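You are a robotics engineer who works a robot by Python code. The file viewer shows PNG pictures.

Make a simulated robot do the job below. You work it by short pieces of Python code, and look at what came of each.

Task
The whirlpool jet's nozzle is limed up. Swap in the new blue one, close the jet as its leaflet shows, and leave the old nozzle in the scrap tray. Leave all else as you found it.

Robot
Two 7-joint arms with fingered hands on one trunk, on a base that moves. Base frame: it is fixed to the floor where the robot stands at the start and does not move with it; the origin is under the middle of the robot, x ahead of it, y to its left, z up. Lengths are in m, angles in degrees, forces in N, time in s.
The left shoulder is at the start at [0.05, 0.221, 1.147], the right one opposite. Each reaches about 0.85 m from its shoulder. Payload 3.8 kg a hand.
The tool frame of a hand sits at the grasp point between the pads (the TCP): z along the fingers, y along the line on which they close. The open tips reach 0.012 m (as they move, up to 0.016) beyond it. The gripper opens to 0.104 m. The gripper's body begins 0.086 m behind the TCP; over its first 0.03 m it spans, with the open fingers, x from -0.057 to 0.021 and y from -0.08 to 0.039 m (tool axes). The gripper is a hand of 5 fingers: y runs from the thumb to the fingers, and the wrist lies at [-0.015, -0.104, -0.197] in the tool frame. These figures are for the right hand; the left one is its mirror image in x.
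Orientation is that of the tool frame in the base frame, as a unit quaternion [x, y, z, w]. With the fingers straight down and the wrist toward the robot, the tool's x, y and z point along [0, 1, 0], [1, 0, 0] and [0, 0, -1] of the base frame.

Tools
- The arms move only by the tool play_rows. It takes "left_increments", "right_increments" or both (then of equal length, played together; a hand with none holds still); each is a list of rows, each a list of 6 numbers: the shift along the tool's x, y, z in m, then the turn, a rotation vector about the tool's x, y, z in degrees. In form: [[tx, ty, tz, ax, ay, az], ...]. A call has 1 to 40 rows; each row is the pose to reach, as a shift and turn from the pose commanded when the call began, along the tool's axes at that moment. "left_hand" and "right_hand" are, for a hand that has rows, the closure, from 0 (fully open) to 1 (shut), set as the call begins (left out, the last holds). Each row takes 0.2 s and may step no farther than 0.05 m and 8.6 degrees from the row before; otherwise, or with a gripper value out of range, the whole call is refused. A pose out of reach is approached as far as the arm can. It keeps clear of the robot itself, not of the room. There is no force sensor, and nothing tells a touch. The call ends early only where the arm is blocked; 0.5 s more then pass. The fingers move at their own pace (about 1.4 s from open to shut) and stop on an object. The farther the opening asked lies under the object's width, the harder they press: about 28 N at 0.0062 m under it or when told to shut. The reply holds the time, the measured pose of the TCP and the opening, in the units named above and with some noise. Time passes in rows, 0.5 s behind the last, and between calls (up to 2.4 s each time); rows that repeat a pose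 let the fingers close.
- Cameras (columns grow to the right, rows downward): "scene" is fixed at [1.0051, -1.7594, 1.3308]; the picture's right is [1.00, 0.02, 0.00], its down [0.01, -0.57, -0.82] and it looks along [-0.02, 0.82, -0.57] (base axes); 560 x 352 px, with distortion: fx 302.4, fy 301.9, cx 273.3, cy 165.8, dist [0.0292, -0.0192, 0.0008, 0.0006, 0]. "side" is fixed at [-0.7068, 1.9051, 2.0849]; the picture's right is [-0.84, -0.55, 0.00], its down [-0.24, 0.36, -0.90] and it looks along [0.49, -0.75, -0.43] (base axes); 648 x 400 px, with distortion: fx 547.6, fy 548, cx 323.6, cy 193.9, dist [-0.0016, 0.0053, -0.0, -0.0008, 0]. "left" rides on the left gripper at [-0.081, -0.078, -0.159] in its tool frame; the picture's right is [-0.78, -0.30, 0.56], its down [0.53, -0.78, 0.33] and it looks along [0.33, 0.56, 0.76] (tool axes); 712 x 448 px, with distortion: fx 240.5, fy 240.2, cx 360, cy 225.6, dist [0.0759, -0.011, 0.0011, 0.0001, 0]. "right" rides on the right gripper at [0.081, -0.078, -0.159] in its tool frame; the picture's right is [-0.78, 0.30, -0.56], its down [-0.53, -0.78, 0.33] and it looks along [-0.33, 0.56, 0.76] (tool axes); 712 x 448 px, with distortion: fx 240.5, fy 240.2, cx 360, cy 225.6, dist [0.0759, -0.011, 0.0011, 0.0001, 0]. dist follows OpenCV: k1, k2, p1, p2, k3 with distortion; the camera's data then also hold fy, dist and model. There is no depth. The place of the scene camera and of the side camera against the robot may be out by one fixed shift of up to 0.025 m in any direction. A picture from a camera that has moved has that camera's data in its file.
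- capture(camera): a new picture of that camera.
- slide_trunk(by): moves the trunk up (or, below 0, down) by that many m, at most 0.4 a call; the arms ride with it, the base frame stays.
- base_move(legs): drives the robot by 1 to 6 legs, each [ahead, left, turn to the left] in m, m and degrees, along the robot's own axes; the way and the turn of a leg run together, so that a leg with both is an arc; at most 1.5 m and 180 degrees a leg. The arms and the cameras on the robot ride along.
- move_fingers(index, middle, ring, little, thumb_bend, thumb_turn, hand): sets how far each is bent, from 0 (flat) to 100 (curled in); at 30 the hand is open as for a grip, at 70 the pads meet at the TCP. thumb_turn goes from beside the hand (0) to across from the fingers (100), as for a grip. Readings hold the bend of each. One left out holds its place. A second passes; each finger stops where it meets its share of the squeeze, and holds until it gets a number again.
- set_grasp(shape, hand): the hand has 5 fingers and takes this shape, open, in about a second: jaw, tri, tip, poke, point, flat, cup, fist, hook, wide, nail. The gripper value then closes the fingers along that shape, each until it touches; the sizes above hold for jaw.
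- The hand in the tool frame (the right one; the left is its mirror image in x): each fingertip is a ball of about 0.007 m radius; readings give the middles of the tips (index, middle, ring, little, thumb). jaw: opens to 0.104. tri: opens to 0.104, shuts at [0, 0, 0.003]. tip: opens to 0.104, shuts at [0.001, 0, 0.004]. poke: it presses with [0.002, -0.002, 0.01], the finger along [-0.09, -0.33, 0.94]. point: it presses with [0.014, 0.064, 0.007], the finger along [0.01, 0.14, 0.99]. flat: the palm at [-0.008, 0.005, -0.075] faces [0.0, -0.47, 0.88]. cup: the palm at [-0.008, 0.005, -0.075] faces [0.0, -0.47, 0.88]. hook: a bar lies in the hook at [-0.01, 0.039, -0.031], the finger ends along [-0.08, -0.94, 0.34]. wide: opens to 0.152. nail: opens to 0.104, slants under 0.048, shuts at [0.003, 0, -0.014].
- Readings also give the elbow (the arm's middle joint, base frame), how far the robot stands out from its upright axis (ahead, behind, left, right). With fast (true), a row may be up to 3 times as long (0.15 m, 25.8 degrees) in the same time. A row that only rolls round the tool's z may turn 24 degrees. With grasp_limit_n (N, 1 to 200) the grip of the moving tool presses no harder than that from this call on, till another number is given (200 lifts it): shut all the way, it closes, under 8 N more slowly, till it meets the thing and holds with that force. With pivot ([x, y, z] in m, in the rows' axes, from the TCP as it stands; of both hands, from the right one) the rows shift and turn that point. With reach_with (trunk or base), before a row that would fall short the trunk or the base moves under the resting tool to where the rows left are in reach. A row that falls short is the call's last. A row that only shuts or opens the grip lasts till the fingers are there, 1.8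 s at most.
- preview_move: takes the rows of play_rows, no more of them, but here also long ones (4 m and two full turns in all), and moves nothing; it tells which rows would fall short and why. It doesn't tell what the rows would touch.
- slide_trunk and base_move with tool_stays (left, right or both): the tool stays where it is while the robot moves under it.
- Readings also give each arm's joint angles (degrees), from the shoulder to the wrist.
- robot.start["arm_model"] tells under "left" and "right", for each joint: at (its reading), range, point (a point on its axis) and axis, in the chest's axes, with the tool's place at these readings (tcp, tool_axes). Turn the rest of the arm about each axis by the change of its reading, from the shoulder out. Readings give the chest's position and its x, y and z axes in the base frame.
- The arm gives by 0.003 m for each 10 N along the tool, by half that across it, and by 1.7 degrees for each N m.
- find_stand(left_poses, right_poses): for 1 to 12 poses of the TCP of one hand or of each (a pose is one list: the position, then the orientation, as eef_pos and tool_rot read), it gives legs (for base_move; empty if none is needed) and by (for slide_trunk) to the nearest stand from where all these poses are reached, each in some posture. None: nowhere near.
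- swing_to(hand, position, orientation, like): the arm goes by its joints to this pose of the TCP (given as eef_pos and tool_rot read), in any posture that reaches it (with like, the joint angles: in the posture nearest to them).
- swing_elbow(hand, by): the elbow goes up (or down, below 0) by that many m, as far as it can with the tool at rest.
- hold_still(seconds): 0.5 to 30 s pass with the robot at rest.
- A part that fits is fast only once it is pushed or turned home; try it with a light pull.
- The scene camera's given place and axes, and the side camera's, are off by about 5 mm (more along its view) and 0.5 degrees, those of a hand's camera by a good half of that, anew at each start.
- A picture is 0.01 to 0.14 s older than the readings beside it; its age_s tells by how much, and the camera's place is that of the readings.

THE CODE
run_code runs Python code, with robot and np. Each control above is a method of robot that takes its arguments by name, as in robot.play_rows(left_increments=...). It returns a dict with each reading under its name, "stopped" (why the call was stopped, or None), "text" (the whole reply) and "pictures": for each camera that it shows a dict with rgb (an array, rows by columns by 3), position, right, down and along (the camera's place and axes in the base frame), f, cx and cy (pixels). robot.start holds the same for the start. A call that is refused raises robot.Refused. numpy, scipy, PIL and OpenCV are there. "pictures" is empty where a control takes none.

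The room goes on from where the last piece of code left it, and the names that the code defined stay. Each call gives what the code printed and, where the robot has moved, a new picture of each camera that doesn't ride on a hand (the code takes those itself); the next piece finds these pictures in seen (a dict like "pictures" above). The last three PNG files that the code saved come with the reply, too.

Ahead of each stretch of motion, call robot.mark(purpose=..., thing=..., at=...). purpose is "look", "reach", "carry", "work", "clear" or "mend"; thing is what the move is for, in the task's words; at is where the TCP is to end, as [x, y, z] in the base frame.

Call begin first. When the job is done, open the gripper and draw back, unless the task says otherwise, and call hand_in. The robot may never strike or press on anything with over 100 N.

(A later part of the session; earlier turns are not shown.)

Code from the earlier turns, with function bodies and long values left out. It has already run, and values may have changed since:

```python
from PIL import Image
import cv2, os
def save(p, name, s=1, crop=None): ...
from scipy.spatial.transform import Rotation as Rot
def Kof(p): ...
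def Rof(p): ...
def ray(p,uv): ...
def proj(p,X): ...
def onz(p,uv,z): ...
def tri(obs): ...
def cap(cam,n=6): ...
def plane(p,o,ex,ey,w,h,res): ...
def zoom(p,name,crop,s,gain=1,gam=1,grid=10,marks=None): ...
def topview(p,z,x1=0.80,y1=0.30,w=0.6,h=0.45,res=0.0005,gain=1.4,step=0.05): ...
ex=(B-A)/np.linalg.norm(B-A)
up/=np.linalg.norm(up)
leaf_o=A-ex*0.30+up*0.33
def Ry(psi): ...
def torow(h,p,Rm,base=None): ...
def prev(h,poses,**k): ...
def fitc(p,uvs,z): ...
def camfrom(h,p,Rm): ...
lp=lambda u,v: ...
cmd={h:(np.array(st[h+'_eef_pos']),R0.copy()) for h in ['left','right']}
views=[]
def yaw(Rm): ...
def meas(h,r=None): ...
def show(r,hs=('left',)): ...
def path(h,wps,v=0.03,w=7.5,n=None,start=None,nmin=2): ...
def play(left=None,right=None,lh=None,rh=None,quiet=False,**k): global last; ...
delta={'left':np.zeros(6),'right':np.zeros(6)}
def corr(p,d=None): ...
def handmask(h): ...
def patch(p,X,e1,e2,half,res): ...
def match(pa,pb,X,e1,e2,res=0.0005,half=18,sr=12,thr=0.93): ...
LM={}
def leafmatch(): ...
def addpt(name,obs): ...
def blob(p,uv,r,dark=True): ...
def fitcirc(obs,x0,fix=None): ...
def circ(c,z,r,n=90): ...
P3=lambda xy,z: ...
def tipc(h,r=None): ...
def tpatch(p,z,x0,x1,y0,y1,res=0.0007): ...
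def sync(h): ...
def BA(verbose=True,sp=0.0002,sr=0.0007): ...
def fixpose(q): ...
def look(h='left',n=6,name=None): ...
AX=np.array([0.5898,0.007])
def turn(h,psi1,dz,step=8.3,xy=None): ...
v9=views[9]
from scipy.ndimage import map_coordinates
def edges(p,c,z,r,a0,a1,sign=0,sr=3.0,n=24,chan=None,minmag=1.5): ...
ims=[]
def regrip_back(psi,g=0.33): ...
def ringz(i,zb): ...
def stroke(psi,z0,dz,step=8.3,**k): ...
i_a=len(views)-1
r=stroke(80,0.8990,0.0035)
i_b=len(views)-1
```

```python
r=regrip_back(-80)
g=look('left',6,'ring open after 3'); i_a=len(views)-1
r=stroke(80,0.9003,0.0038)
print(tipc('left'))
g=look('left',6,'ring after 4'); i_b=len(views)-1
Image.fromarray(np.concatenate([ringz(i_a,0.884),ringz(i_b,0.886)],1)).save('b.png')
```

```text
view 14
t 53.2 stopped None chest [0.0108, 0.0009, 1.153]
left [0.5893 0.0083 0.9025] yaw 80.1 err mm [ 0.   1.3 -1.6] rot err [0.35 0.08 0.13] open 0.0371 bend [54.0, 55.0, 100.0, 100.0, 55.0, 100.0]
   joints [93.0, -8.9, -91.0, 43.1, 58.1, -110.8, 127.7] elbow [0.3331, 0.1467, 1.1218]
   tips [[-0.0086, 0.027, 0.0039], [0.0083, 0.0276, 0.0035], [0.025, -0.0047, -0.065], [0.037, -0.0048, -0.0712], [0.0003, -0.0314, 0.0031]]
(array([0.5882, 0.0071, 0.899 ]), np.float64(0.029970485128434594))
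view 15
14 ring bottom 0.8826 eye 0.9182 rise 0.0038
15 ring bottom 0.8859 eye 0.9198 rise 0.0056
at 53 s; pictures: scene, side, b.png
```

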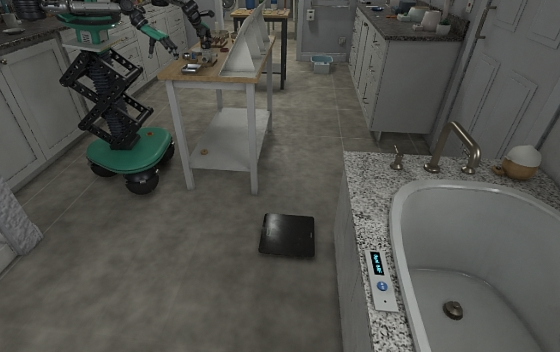

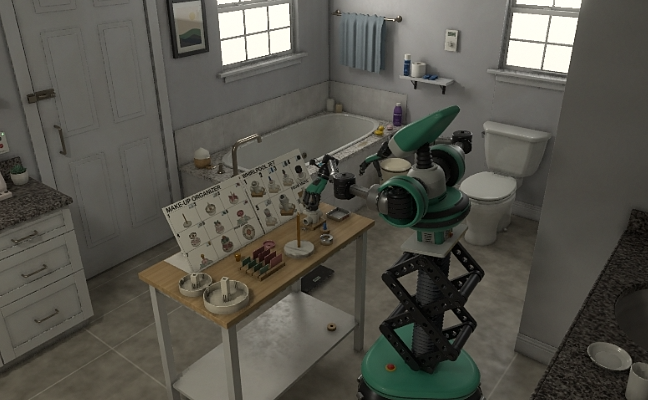

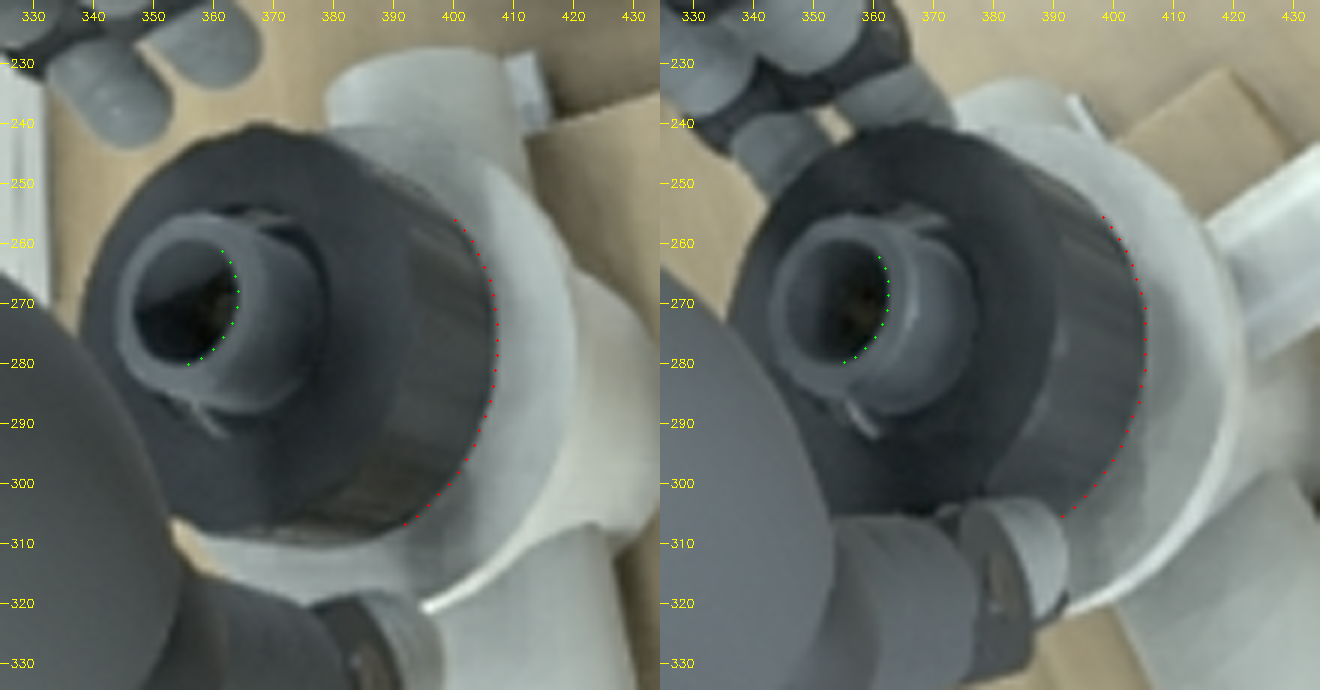

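```python
r=regrip_back(-80)
g=look('left',6,'ring open after 4'); i_a=len(views)-1
r=stroke(80,0.9016,0.004)
print(tipc('left'))
g=look('left',6,'ring after 5'); i_b=len(views)-1
Image.fromarray(np.concatenate([ringz(i_a,0.8853),ringz(i_b,0.8875)],1)).save('b.png')
```

```text
view 16
t 62.8 stopped None chest [0.011, 0.0014, 1.152]
left [0.5903 0.0076 0.9029] yaw 80.4 err mm [ 1.   0.6 -2.7] rot err [ 0.22 -0.13  0.36] open 0.0366 bend [54.0, 55.0, 100.0, 100.0, 57.0, 100.0]
   joints [95.3, -8.7, -94.9, 43.7, 63.1, -109.6, 129.1] elbow [0.3333, 0.1487, 1.1297]
   tips [[-0.0093, 0.0271, 0.0038], [0.0091, 0.0271, 0.0049], [0.0252, -0.0045, -0.0652], [0.0375, -0.0063, -0.071], [0.0005, -0.0311, 0.0017]]
(array([0.5902, 0.0063, 0.8994]), np.float64(0.02983008976885828))
view 17
16 ring bottom 0.8815 eye 0.9167 rise 0.0043
17 ring bottom 0.8838 eye 0.9173 rise 0.0059
at 63 s; pictures: scene, side, b.png
```

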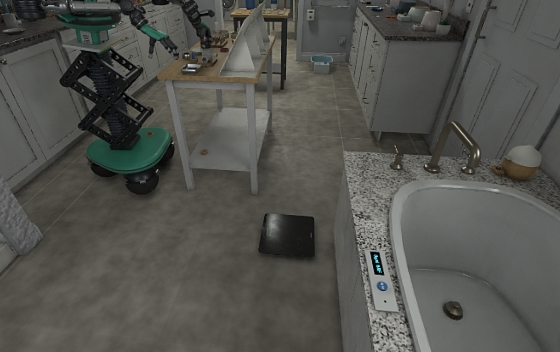

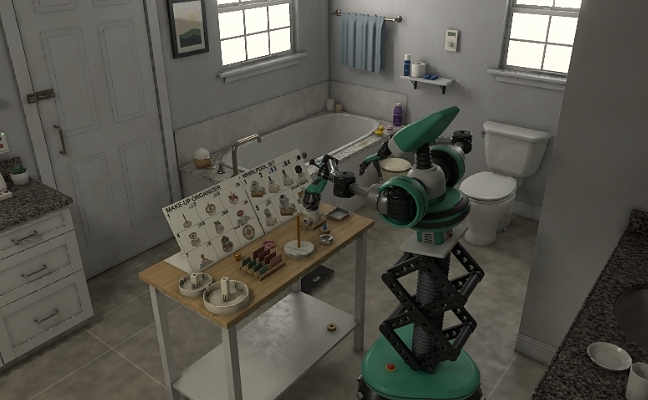

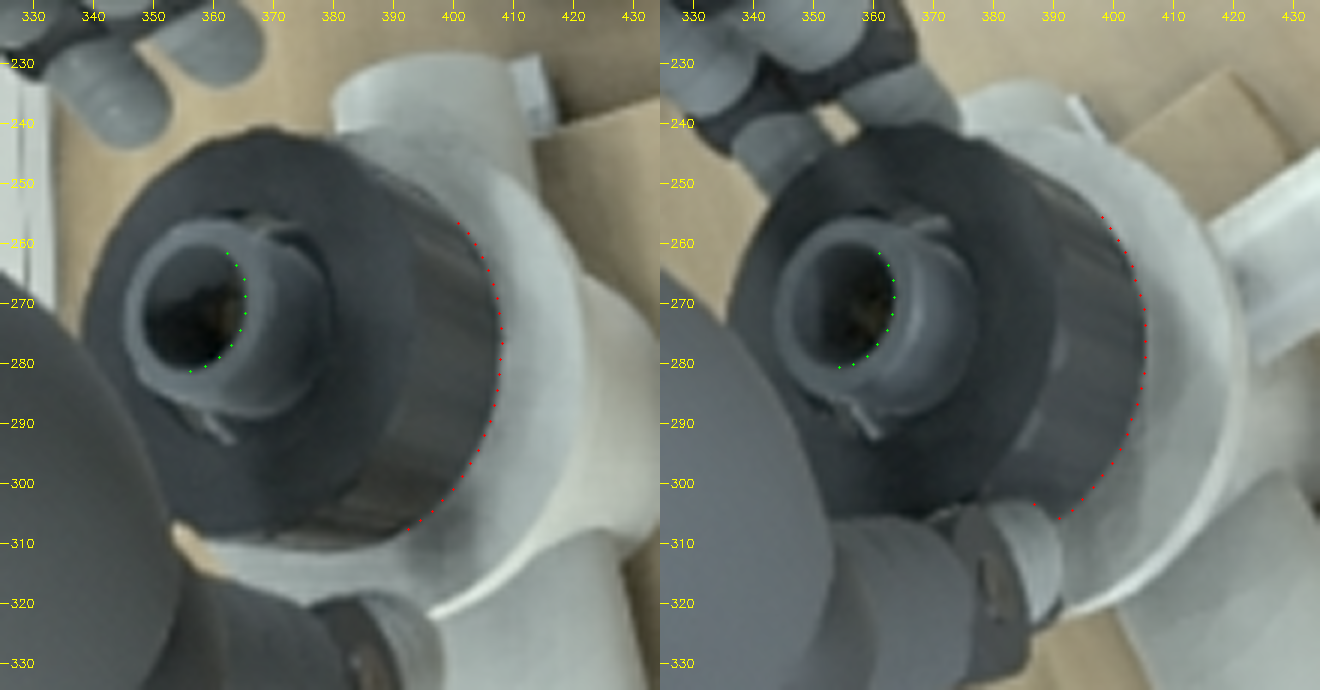

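```python
def prof(i,angs=(-10,0,10,20)):
    p=views[i]; q=corr(p); g=p['f32'].mean(2); ac=np.arctan2(q['position'][1]-AX[1],q['position'][0]-AX[0]); out=[]
    rs=np.arange(0.010,0.050,0.0001)
    for a in ac+np.radians(angs):
        uv=proj(q,np.c_[AX[0]+rs*np.cos(a),AX[1]+rs*np.sin(a),np.full(len(rs),0.879)])
        out.append(map_coordinates(g,[uv[:,1],uv[:,0]],order=3,mode='nearest'))
    return rs,np.mean(out,0)
import matplotlib; matplotlib.use('Agg'); import matplotlib.pyplot as plt
fig,ax=plt.subplots(2,1,figsize=(13,10))
for k,ids in enumerate([(7,10,12,14,16),(9,11,13,15,17)]):
    for i in ids:
        rs,g=prof(i); ax[k].plot(rs*1000,g,label=str(i))
    ax[k].legend(); ax[k].grid()
fig.savefig('a.png')
```

```text
Traceback (most recent call last):
  File "code36", line 9, in <module>
    import matplotlib; matplotlib.use('Agg'); import matplotlib.pyplot as plt
    ^^^^^^^^^^^^^^^^^
ModuleNotFoundError: No module named 'matplotlib'
at 63 s; pictures: none, as the robot has not moved
```

```python
def plot(series,name,w=1300,h=420):
    rows=[]
    for ss in series:
        im=np.full((h,w,3),255,np.uint8); x0=min(s[0].min() for s in ss); x1=max(s[0].max() for s in ss); y0=min(s[1].min() for s in ss); y1=max(s[1].max() for s in ss)
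        for t in np.arange(np.ceil(x0),x1,1):
            c=int((t-x0)/(x1-x0)*w); cv2.line(im,(c,0),(c,h),(225,225,225),1); cv2.putText(im,'%d'%t,(c-8,h-4),0,.4,(0,0,0),1)
        for n,s in enumerate(ss):
            col=[(255,0,0),(0,160,0),(0,0,255),(200,0,200),(0,0,0),(0,180,180),(255,128,0)][n%7]
            cv2.polylines(im,[np.c_[(s[0]-x0)/(x1-x0)*w,h-20-(s[1]-y0)/(y1-y0)*(h-30)].astype(np.int32)],False,col,1,cv2.LINE_AA); cv2.putText(im,str(s[2]),(10,20+18*n),0,.5,col,1)
        rows.append(im)
    Image.fromarray(np.concatenate(rows,0)).save(name)
plot([[(prof(i)[0]*1000,prof(i)[1],i) for i in ids] for ids in [(7,10,12,14,16),(9,11,13,15,17)]],'a.png')
def gap(i):
    rs,g=prof(i); d=np.gradient(cv2.GaussianBlur(g[None],(0,0),4)[0])
    m=(rs>0.014)&(rs<0.028); a=rs[m][d[m].argmax()]
    m=(rs>0.032)&(rs<0.042); b=rs[m][abs(d[m]).argmax()]
    return round(a*1000,1),round(b*1000,1),round((b-a)*1000,1)
for i in (7,10,12,14,16,9,11,13,15,17): print(i,gap(i))
```

```text
7 (np.float64(24.2), np.float64(42.0), np.float64(17.8))
10 (np.float64(25.0), np.float64(36.7), np.float64(11.7))
12 (np.float64(23.4), np.float64(42.0), np.float64(18.6))
14 (np.float64(23.0), np.float64(42.0), np.float64(19.0))
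16 (np.float64(23.4), np.float64(32.2), np.float64(8.8))
9 (np.float64(22.0), np.float64(33.9), np.float64(11.9))
11 (np.float64(24.0), np.float64(33.8), np.float64(9.8))
13 (np.float64(22.2), np.float64(32.5), np.float64(10.3))
15 (np.float64(21.5), np.float64(35.2), np.float64(13.7))
17 (np.float64(22.6), np.float64(36.7), np.float64(14.1))
at 63 s; pictures: a.png
```

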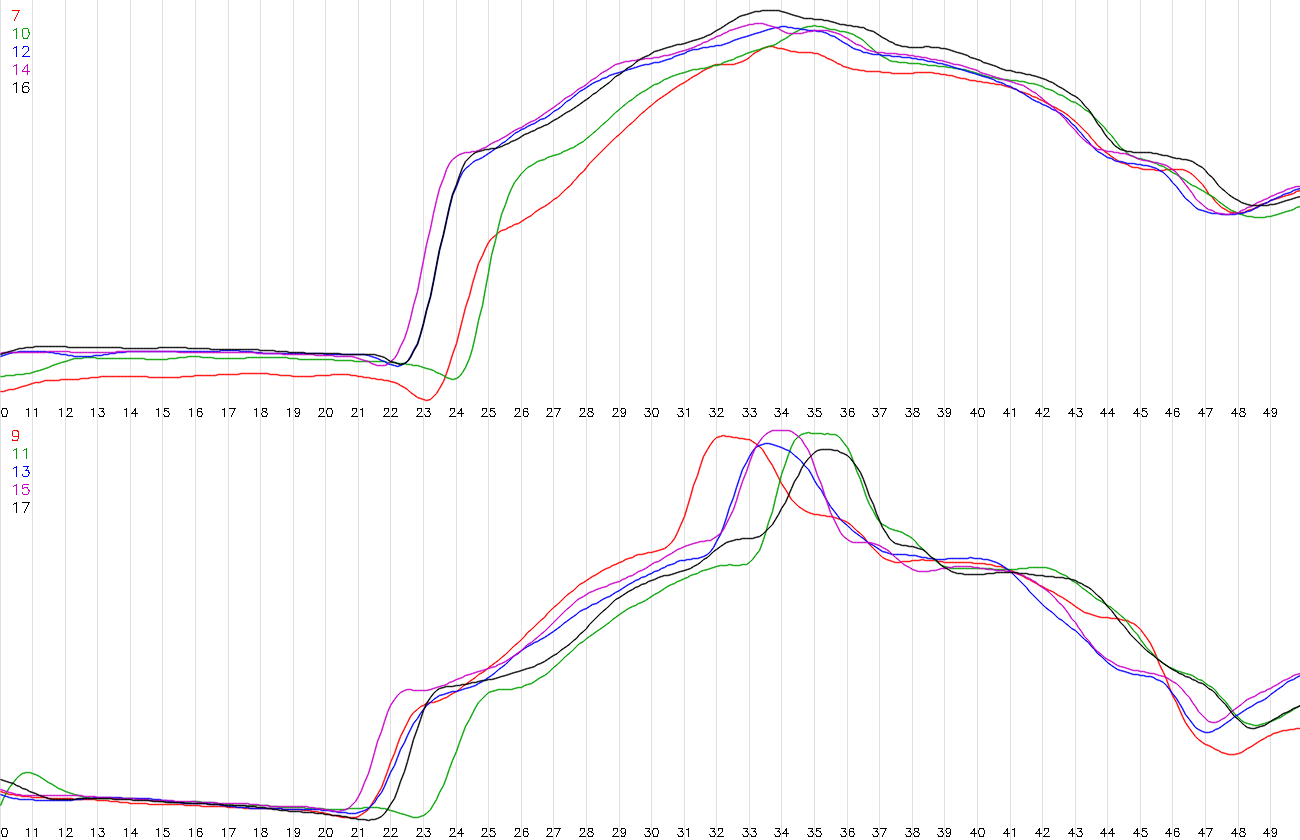

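```python
def gap2(i):
    rs,g=prof(i); gs=cv2.GaussianBlur(g[None],(0,0),4)[0]; d=np.gradient(gs)
    m=(rs>0.010)&(rs<0.028); a=rs[m][d[m].argmax()]
    m=(rs>0.029)&(rs<0.040); b=rs[m][gs[m].argmax()]
    return round((b-a)*1000,1)
r=regrip_back(-80)
g=look('left',6,'ring open after 5'); i_a=len(views)-1
r=stroke(80,0.9028,0.004)
g=look('left',6,'ring after 6'); i_b=len(views)-1
print([gap2(i) for i in (9,11,13,15,17,i_b)])
Image.fromarray(np.concatenate([ringz(i_a,0.8863),ringz(i_b,0.8885)],1)).save('b.png')
```

```text
view 18
t 72.5 stopped None chest [0.0106, 0.0, 1.153]
left [0.5912 0.0063 0.9068] yaw 80.2 err mm [ 1.9 -0.7  0. ] rot err [ 0.22 -0.13  0.24] open 0.0381 bend [54.0, 55.0, 100.0, 100.0, 55.0, 100.0]
   joints [96.1, -9.0, -96.0, 43.4, 64.5, -109.3, 128.9] elbow [0.3334, 0.1473, 1.1328]
   tips [[-0.0095, 0.0279, 0.004], [0.0094, 0.0274, 0.0033], [0.0251, -0.0039, -0.0663], [0.0369, -0.0055, -0.0701], [-0.0014, -0.0309, 0.0031]]
view 19
[np.float64(10.5), np.float64(11.1), np.float64(11.5), np.float64(12.5), np.float64(12.8), np.float64(12.8)]
18 ring bottom 0.8863 eye 0.9189 rise 0.0070
19 ring bottom 0.8843 eye 0.9176 rise 0.0062
at 72 s; pictures: scene, side, b.png
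```

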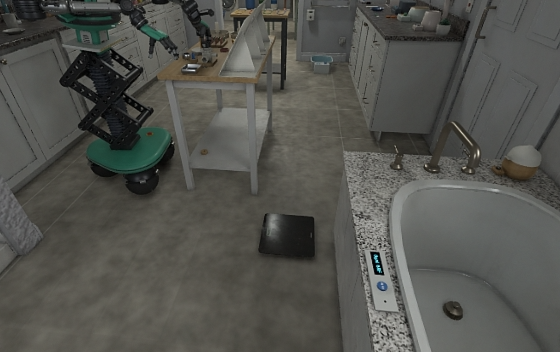

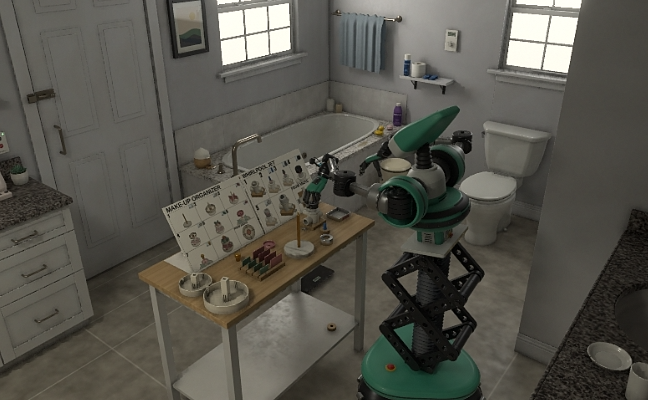

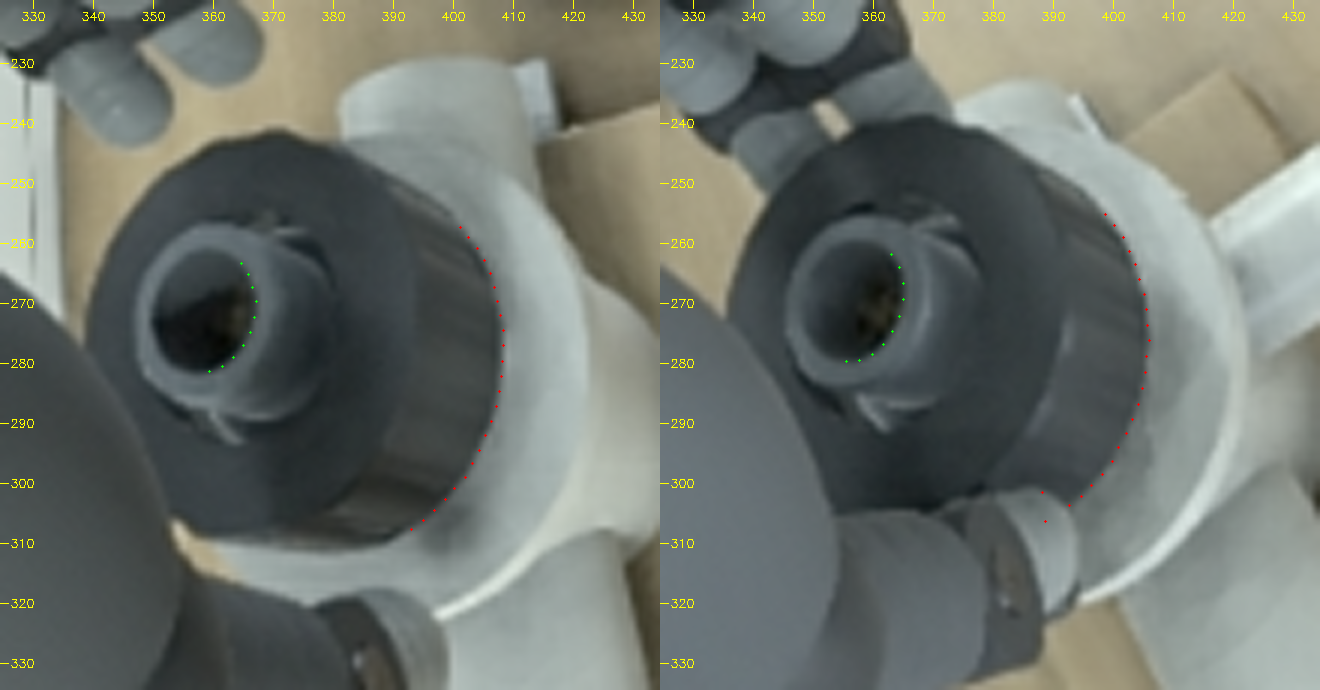

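```python
p0,Q0=cmd['left']
r=play(left=[(p0+[0,0,d],Q0) for d in (0.002,0.0045,0.007)])
g=look('left',6,'ring lift'); i_b=len(views)-1
print(gap2(i_b))
zoom(g,'b.png',(320,205,470,355),8,1.6,0.7)
```

```text
t 73.5 stopped None chest [0.0104, -0.0009, 1.154]
left [0.59   0.0067 0.9133] yaw 79.8 err mm [ 0.7 -0.3 -0.5] rot err [-0.01 -0.11 -0.21] open 0.0372 bend [54.0, 54.0, 100.0, 100.0, 55.0, 100.0]
   joints [97.4, -8.8, -97.5, 43.9, 66.7, -109.0, 129.0] elbow [0.3362, 0.1489, 1.1399]
   tips [[-0.0099, 0.0277, 0.0037], [0.0094, 0.0274, 0.0033], [0.0251, -0.0039, -0.0663], [0.0369, -0.0055, -0.0701], [-0.0001, -0.0305, 0.0023]]
view 20
16.0
at 73 s; pictures: scene, side, b.png
```

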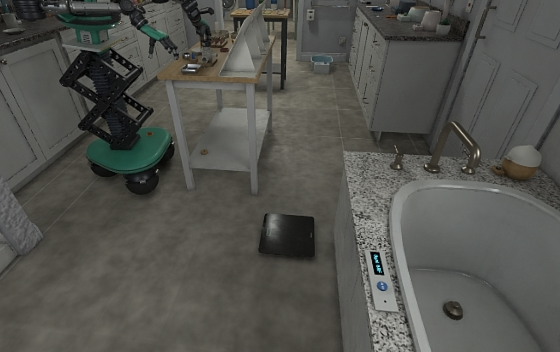

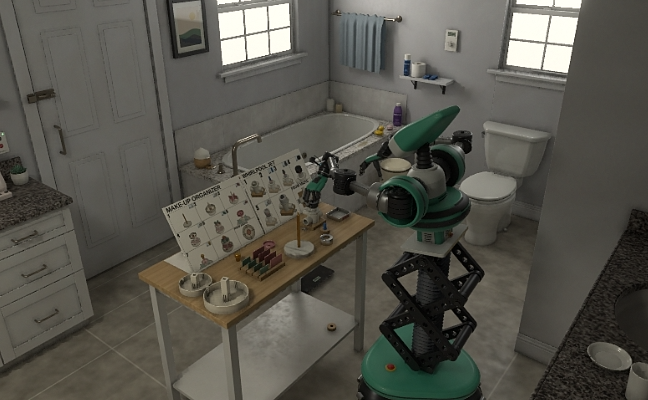

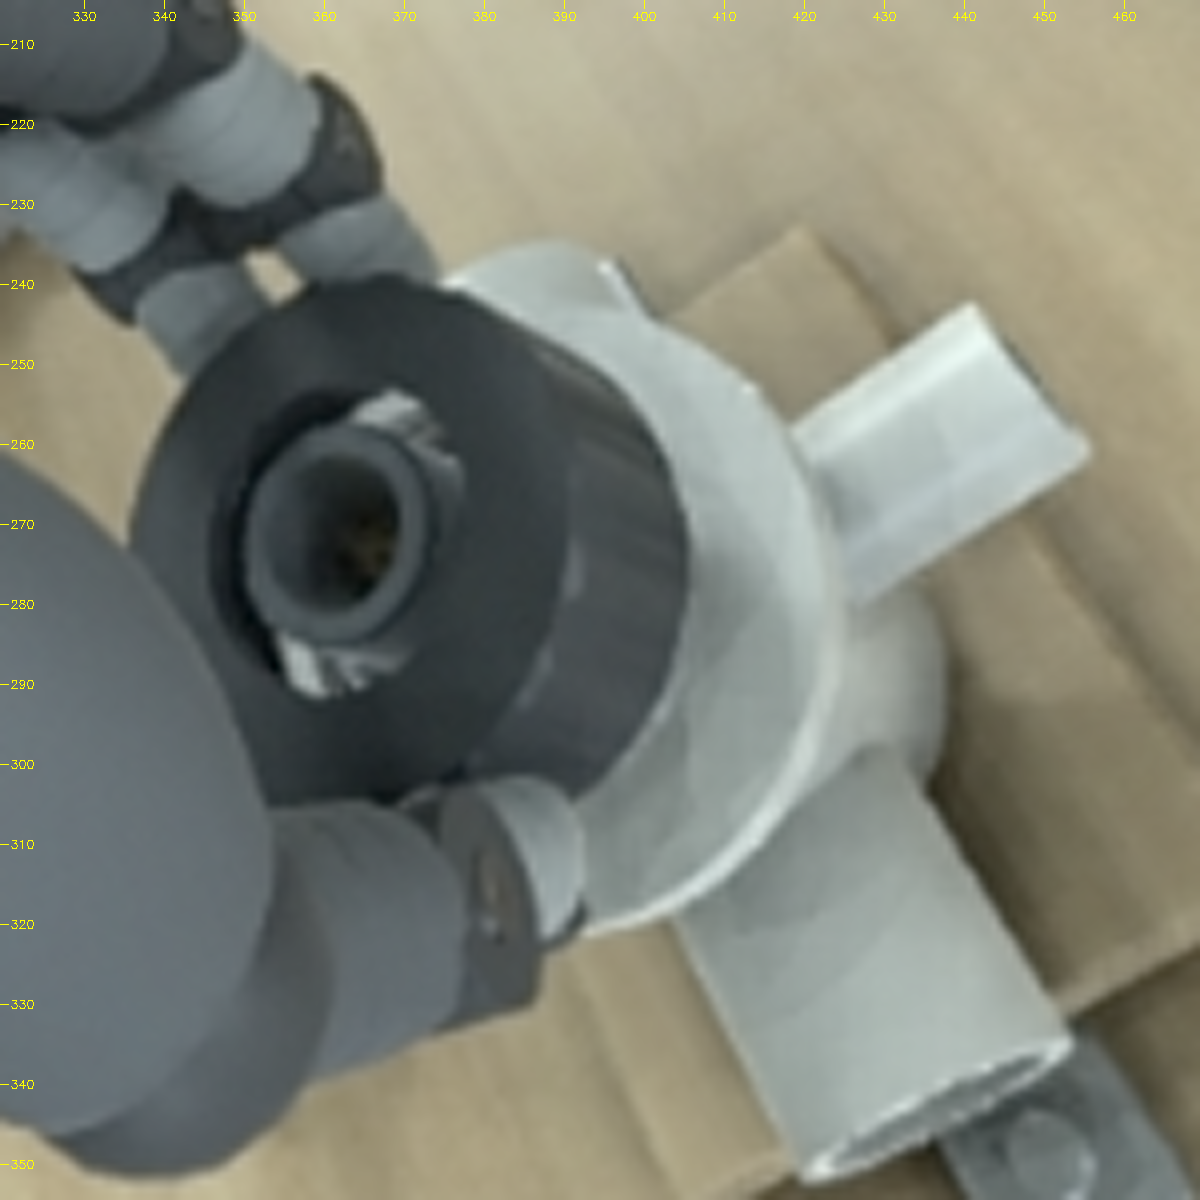

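```python
B_=np.array([0.540,0.120]); p0,Q0=cmd['left']
ps=path('left',[(P3(p0[:2],0.935),80),(P3(p0[:2]+[-0.002,0.004],0.953),74),((0.555,0.085,0.935),28),(P3(B_,0.865),2),(P3(B_,0.826),0)],v=0.025)+[(P3(B_,0.8205),Ry(0)),(P3(B_,0.8178),Ry(0))]
print(len(ps),prev('left',ps))
robot.mark(purpose='carry',thing="the black ring, to the table",at=[0.54,0.12,0.8178])
r=play(left=ps)
g=look('left',6,'ring down')
zoom(g,'a.png',(0,0,712,448),2,1.4,grid=50)
zoom(g,'b.png',(320,205,470,355),8,1.6,0.7)
```

```text
18 every row is in reach
left fingertips at the last pose, as now bent (base frame): [[0.569, 0.109, 0.814], [0.568, 0.128, 0.814], [0.537, 0.144, 0.884], [0.535, 0.156, 0.889], [0.51, 0.119, 0.815]]
t 77.3 stopped None chest [0.0093, -0.001, 1.1548]
left [0.5426 0.1192 0.8171] yaw 0.2 err mm [ 2.6 -0.8 -0.7] rot err [-0.08 -0.08  0.16] open 0.0372 bend [54.0, 54.0, 100.0, 100.0, 55.0, 100.0]
   joints [94.1, 43.5, -108.0, 106.5, 42.0, -60.1, 81.9] elbow [0.279, 0.4054, 1.1256]
   tips [[-0.0099, 0.0277, 0.0037], [0.0094, 0.0274, 0.0033], [0.0251, -0.0039, -0.0663], [0.0369, -0.0055, -0.0701], [0.0002, -0.0291, 0.0031]]
view 21
at 77 s; pictures: scene, side, a.png, b.png
```

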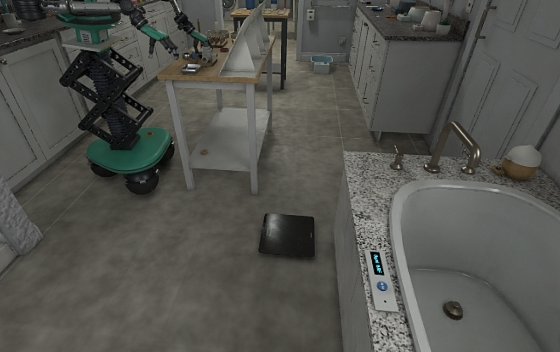

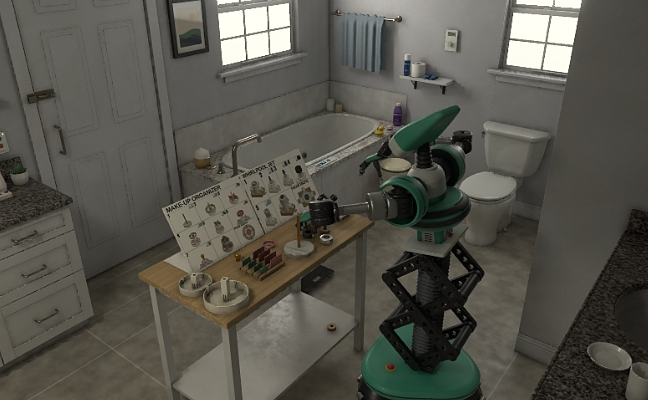

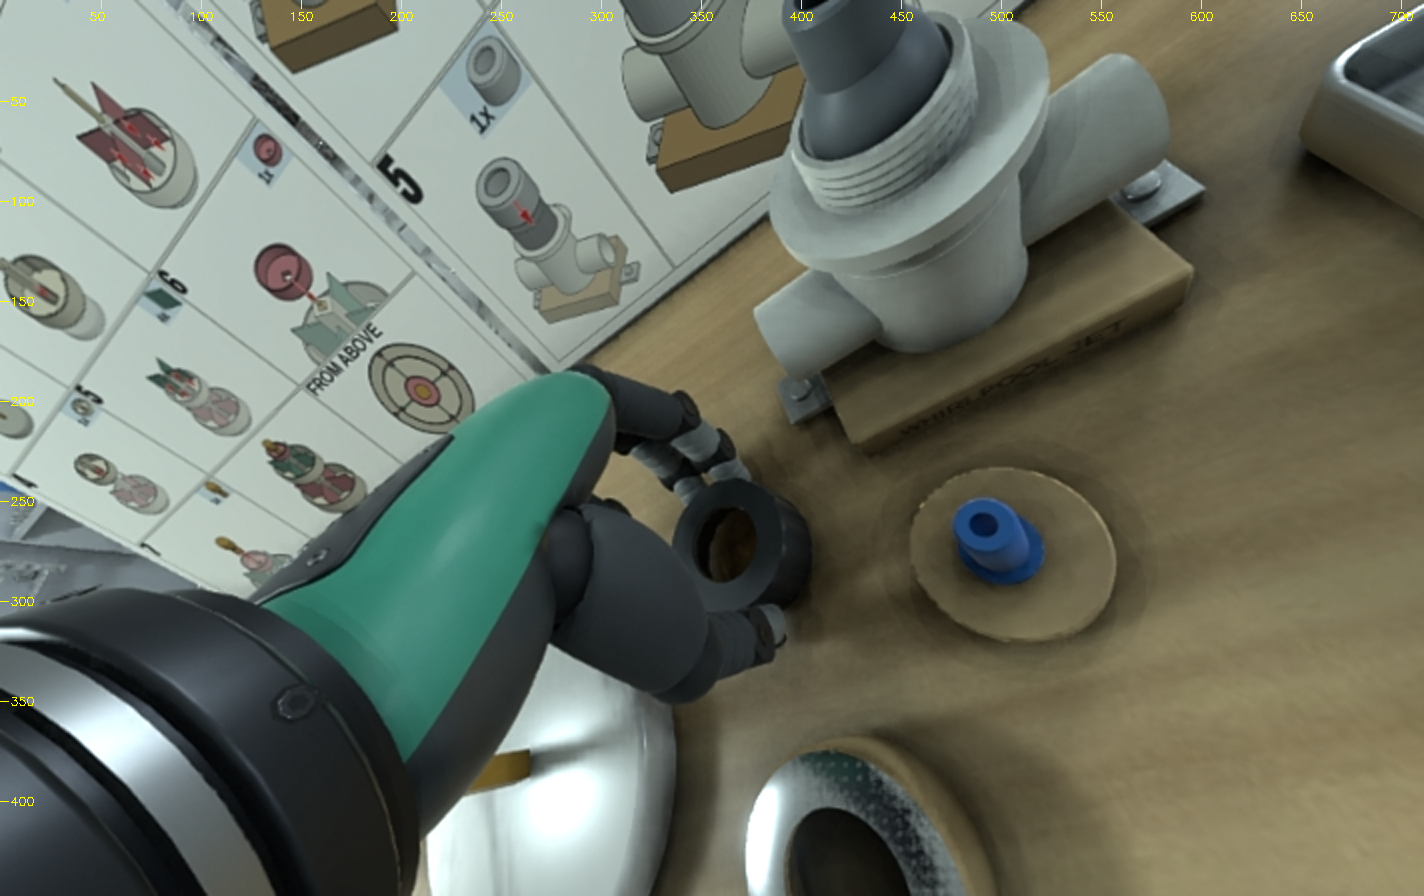

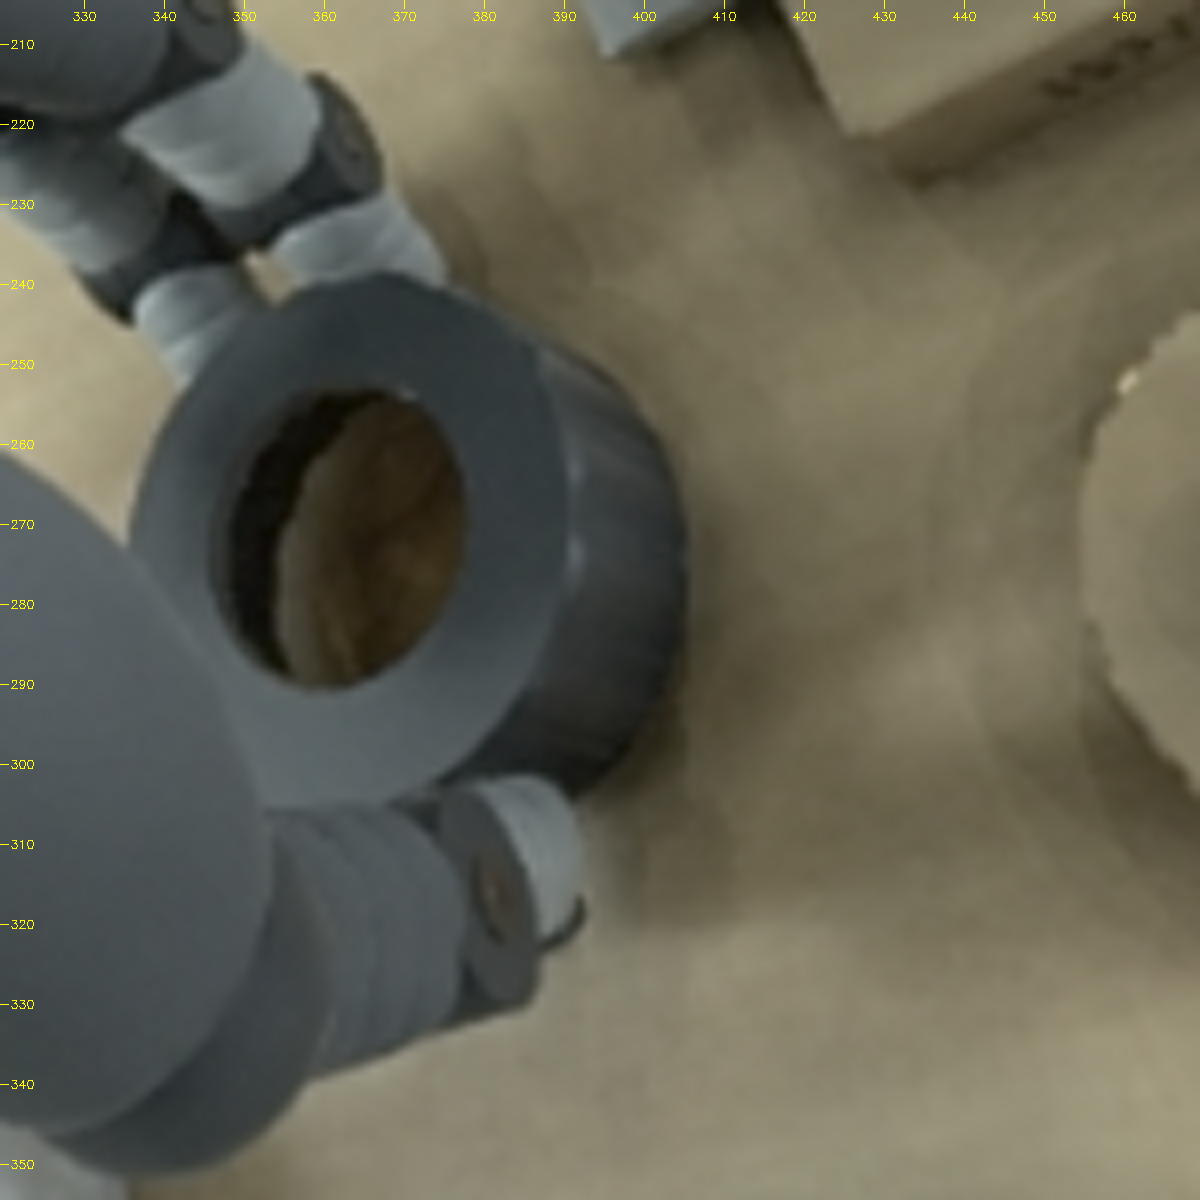

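```python
v21=views[21]
zoom(v21,'a.png',(375,0,535,140),8,1.5,0.9)
zoom(v21,'b.png',(445,225,570,330),9,1.4)
zoom(v21,'c.png',(380,70,610,235),6,1.6)
```

```text
at 77 s; pictures: a.png, b.png, c.png
```

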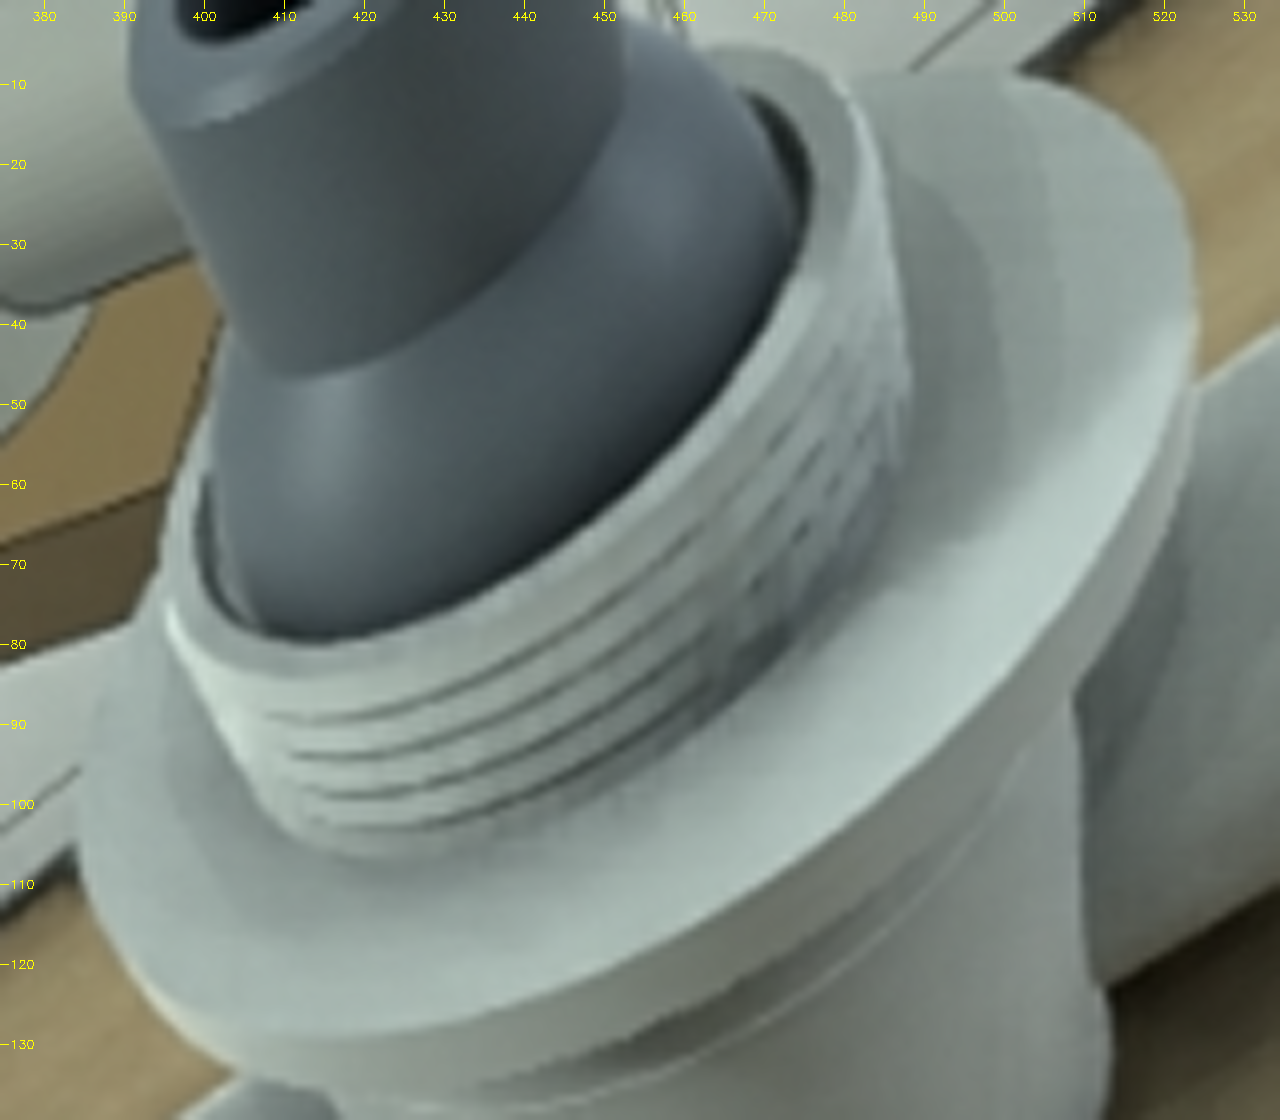

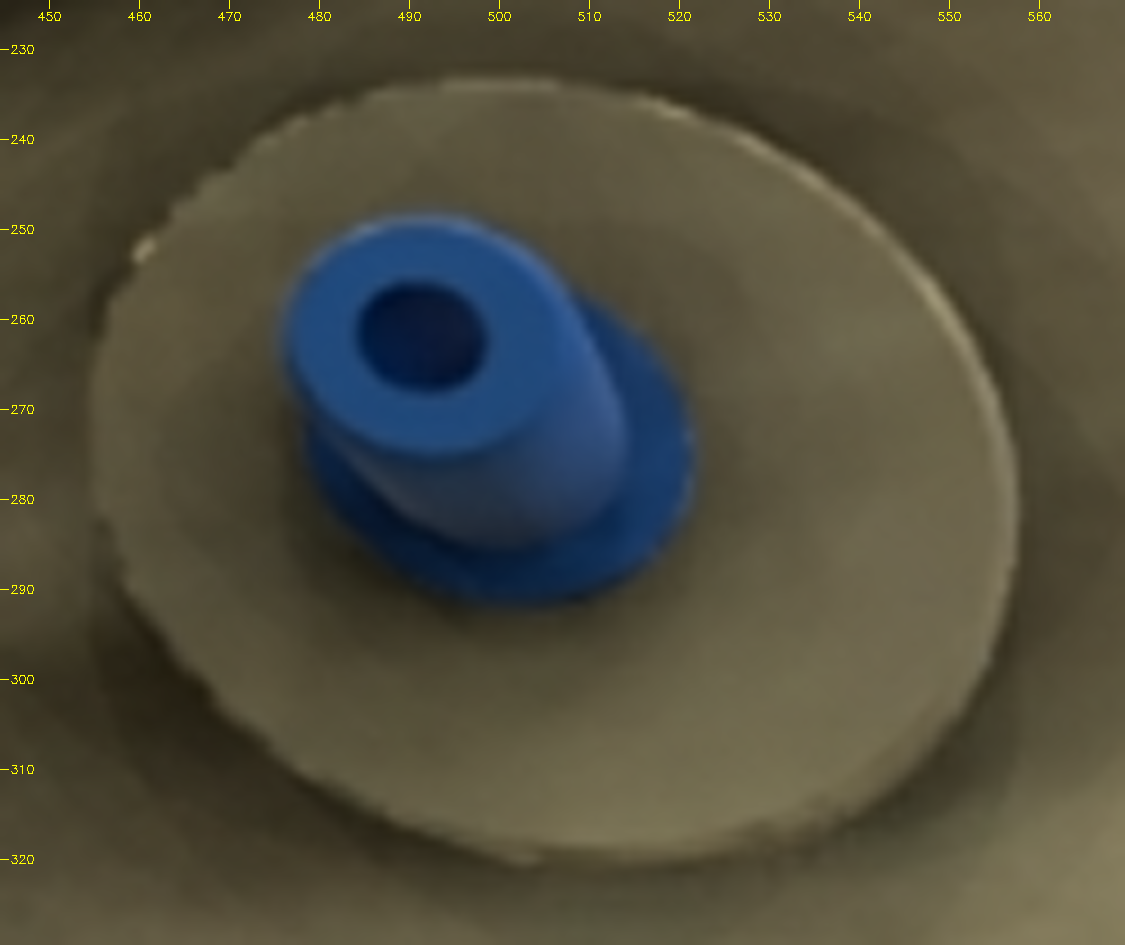

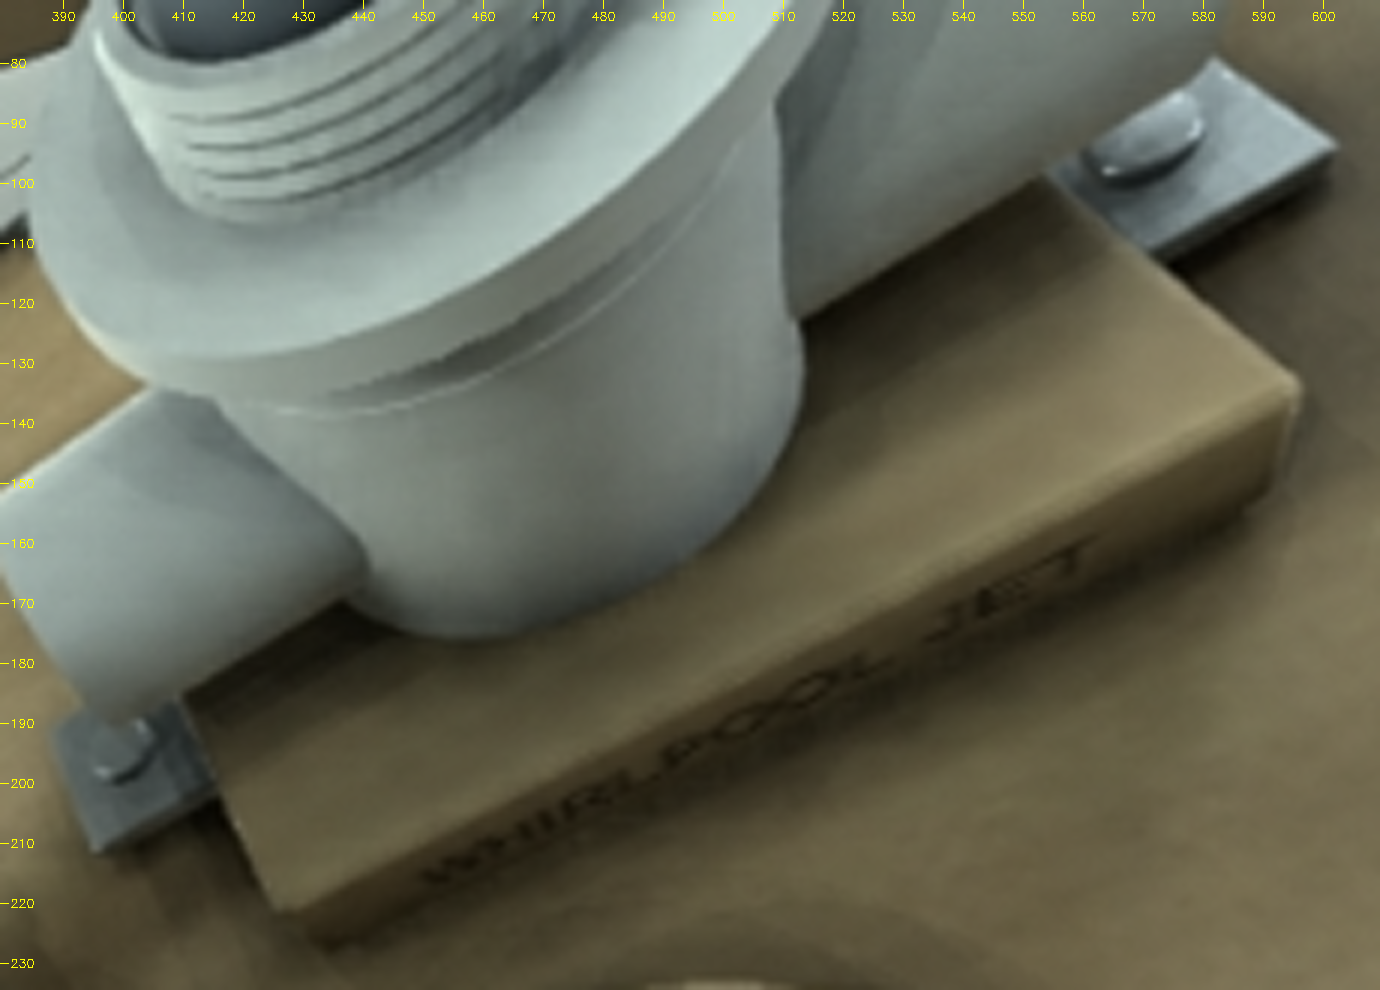

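```python
addpt('noz',{21:(491.5,262)}); addpt('t_nr',{21:(602.5,93.5)}); addpt('t_fr',{21:(582,79)}); addpt('b_nr',{21:(596.3,133)}); addpt('b_nl',{21:(425.5,221.5)}); addpt('t_nl',{21:(395.3,211.7)})
def corr(p,d=None):
    d=delta[p['hand']]+p.get('e',np.zeros(6)) if d is None else d
    M=Rof(p); M2=Rot.from_rotvec(d[3:]).as_matrix()@M
    q=dict(p); q['position']=np.array(p['position'])+M.T@d[:3]; q['right'],q['down'],q['along']=M2; return q
# leaflet plane from the fitted landmarks
Xs=np.array([v['X'] for k,v in LM.items() if k[0]=='L' and len(v['obs'])>2]); c0=Xs.mean(0); nrm=np.linalg.svd(Xs-c0)[2][2]
print('plane',nrm,np.std((Xs-c0)@nrm),(leaf_o-c0)@nrm)
leaf_o=leaf_o-nrm*((leaf_o-c0)@nrm); ex=ex-nrm*(ex@nrm); ex/=np.linalg.norm(ex); up=up-nrm*(up@nrm); up-=ex*(up@ex); up/=np.linalg.norm(up)
for v in views: v.pop('skip',None)
import time; t0=time.time()
leafmatch(); print(time.time()-t0)
def BAall(verbose=True):
    e=BA(verbose,sp=0.0006,sr=0.0012)
    for v,x in zip(views,e): v['e']=x
    return e
e=BAall(False); e=BAall()
cnt=[sum(i in v['obs'] for v in LM.values()) for i in range(len(views))]
for i,v in enumerate(views): print(i,v['name'],cnt[i],(Rof(v).T@e[i,:3]*1000).round(1),np.degrees(e[i,3:]).round(2))
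```

```text
plane [ 0.8644 -0.0688 -0.4981] 0.0004014399738674136 -0.00391991499759576
leaf landmarks 258
15.249502658843994
rms 0.74 tips [-0.3  1.   1.1 -0.8 -0.5  0.1 -0.2 -0.7]
left [-2.39 -1.37  3.14] [ 0.09 -0.11 -0.03] sd [0.39 0.35 0.63] [0.08 0.06 0.1 ]
right [-0.46 -2.87  3.45] [-0.07 -0.03 -0.01] sd [1.81 1.7  1.53] [0.22 0.24 0.2 ]
noz [0.5003 0.0402 0.8468] [0.3 0.3 0.8] {0: [0.1, -0.1], 2: [-0.1, -0.0], 3: [-0.1, 0.1], 6: [-0.1, 0.3], 7: [0.1, -0.2], 21: [-0.0, -0.1]}
eye [0.5896 0.0075 0.9188] [0.3 0.2 0.8] {0: [-0.2, -0.1], 2: [-0.0, -0.2], 3: [0.0, 0.2], 7: [0.1, -0.1]}
b_nr [ 0.5449 -0.0384  0.8172] [0.3 0.3 0.8] {0: [0.2, 0.1], 2: [-0.7, -0.5], 3: [-0.1, -0.1], 5: [0.6, 0.0], 6: [0.1, -0.2], 7: [-0.6, 0.3], 9: [-0.2, -0.6], 21: [0.0, 0.4]}
b_nl [0.553  0.0607 0.8163] [0.4 0.3 0.9] {0: [-2.0, -0.4], 2: [0.2, 0.5], 5: [-0.4, 0.3], 6: [0.3, -0.0], 7: [-0.4, -0.2], 21: [0.1, 0.1]}
t_nr [ 0.5727 -0.0632  0.803 ] [0.3 0.3 0.8] {0: [0.3, 0.0], 2: [-0.1, -0.3], 1: [-0.0, -0.5], 3: [0.1, -0.1], 5: [-0.0, 0.3], 6: [0.2, 0.4], 7: [-0.2, 0.1], 9: [0.2, 0.0], 21: [-0.1, -0.0]}
t_fr [ 0.5957 -0.0651  0.8032] [0.3 0.3 0.8] {2: [0.1, 0.0], 1: [0.2, 0.3], 3: [-0.2, 0.1], 5: [0.0, -0.1], 6: [-0.1, -0.1], 9: [-0.4, -0.1], 21: [-6.6, -4.6]}
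t_nl [0.5835 0.0799 0.8039] [0.5 0.3 1. ] {0: [-0.4, -0.0], 2: [0.1, -0.0], 6: [-0.0, 0.1], 7: [0.3, -0.1], 21: [0.0, -0.3]}
0 start 109 [ 1.  -0.7 -0.5] [-0.02 -0.03  0.02]
1 start 13 [ 0.1  0.  -0. ] [-0. -0. -0.]
2 over 74 [ 0.1 -0.6  0.3] [ 0.    0.   -0.05]
3 cover 145 [ 0.5 -0.  -0.6] [ 0.03  0.03 -0.07]
4 cover grip 137 [-0.5  0.5  0.4] [-0.   -0.01  0.04]
5 cover lifted 155 [-0.2  0.5  0.6] [ 0.03 -0.03  0.  ]
6 cover down 67 [-0.2  0.2  0. ] [-0.02 -0.04  0.04]
7 ring -75 45 [-0.4 -0.1 -0.6] [0.02 0.   0.05]
8 ring grip 39 [-0.6 -0.3  0.8] [-0.06  0.05 -0.04]
9 ring +85 57 [ 0.7 -1.3 -0.9] [-0.06  0.    0.03]
10 ring open after 1 29 [0.4 0.4 0.6] [-0.01  0.07  0.03]
11 ring after 2 55 [-0.1  0.5  1. ] [0.07 0.02 0.13]
12 ring open after 2 27 [ 0.1  0.1 -0.5] [ 0.03 -0.06 -0.02]
13 ring after 3 55 [-0.5 -1.1 -0.1] [-0.07 -0.05 -0.21]
14 ring open after 3 27 [ 0.1  0.  -0.4] [-0.   -0.02  0.06]
15 ring after 4 56 [ 0.5  0.2 -0.3] [-0.04 -0.04 -0.03]
16 ring open after 4 29 [ 1.  -0.4 -0.3] [0.03 0.01 0.03]
17 ring after 5 56 [-0.2  1.1  0.2] [-0.    0.   -0.04]
18 ring open after 5 29 [-0.7  0.2  0.4] [ 0.02 -0.01 -0.06]
19 ring after 6 62 [-0.8  0.5  0. ] [ 0.01 -0.02 -0.09]
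20 ring lift 61 [0.6 0.1 0.1] [0.04 0.05 0.15]
21 ring down 72 [-0.6  0.1 -0.2] [0.02 0.08 0.02]
at 77 s; pictures: none, as the robot has not moved
```

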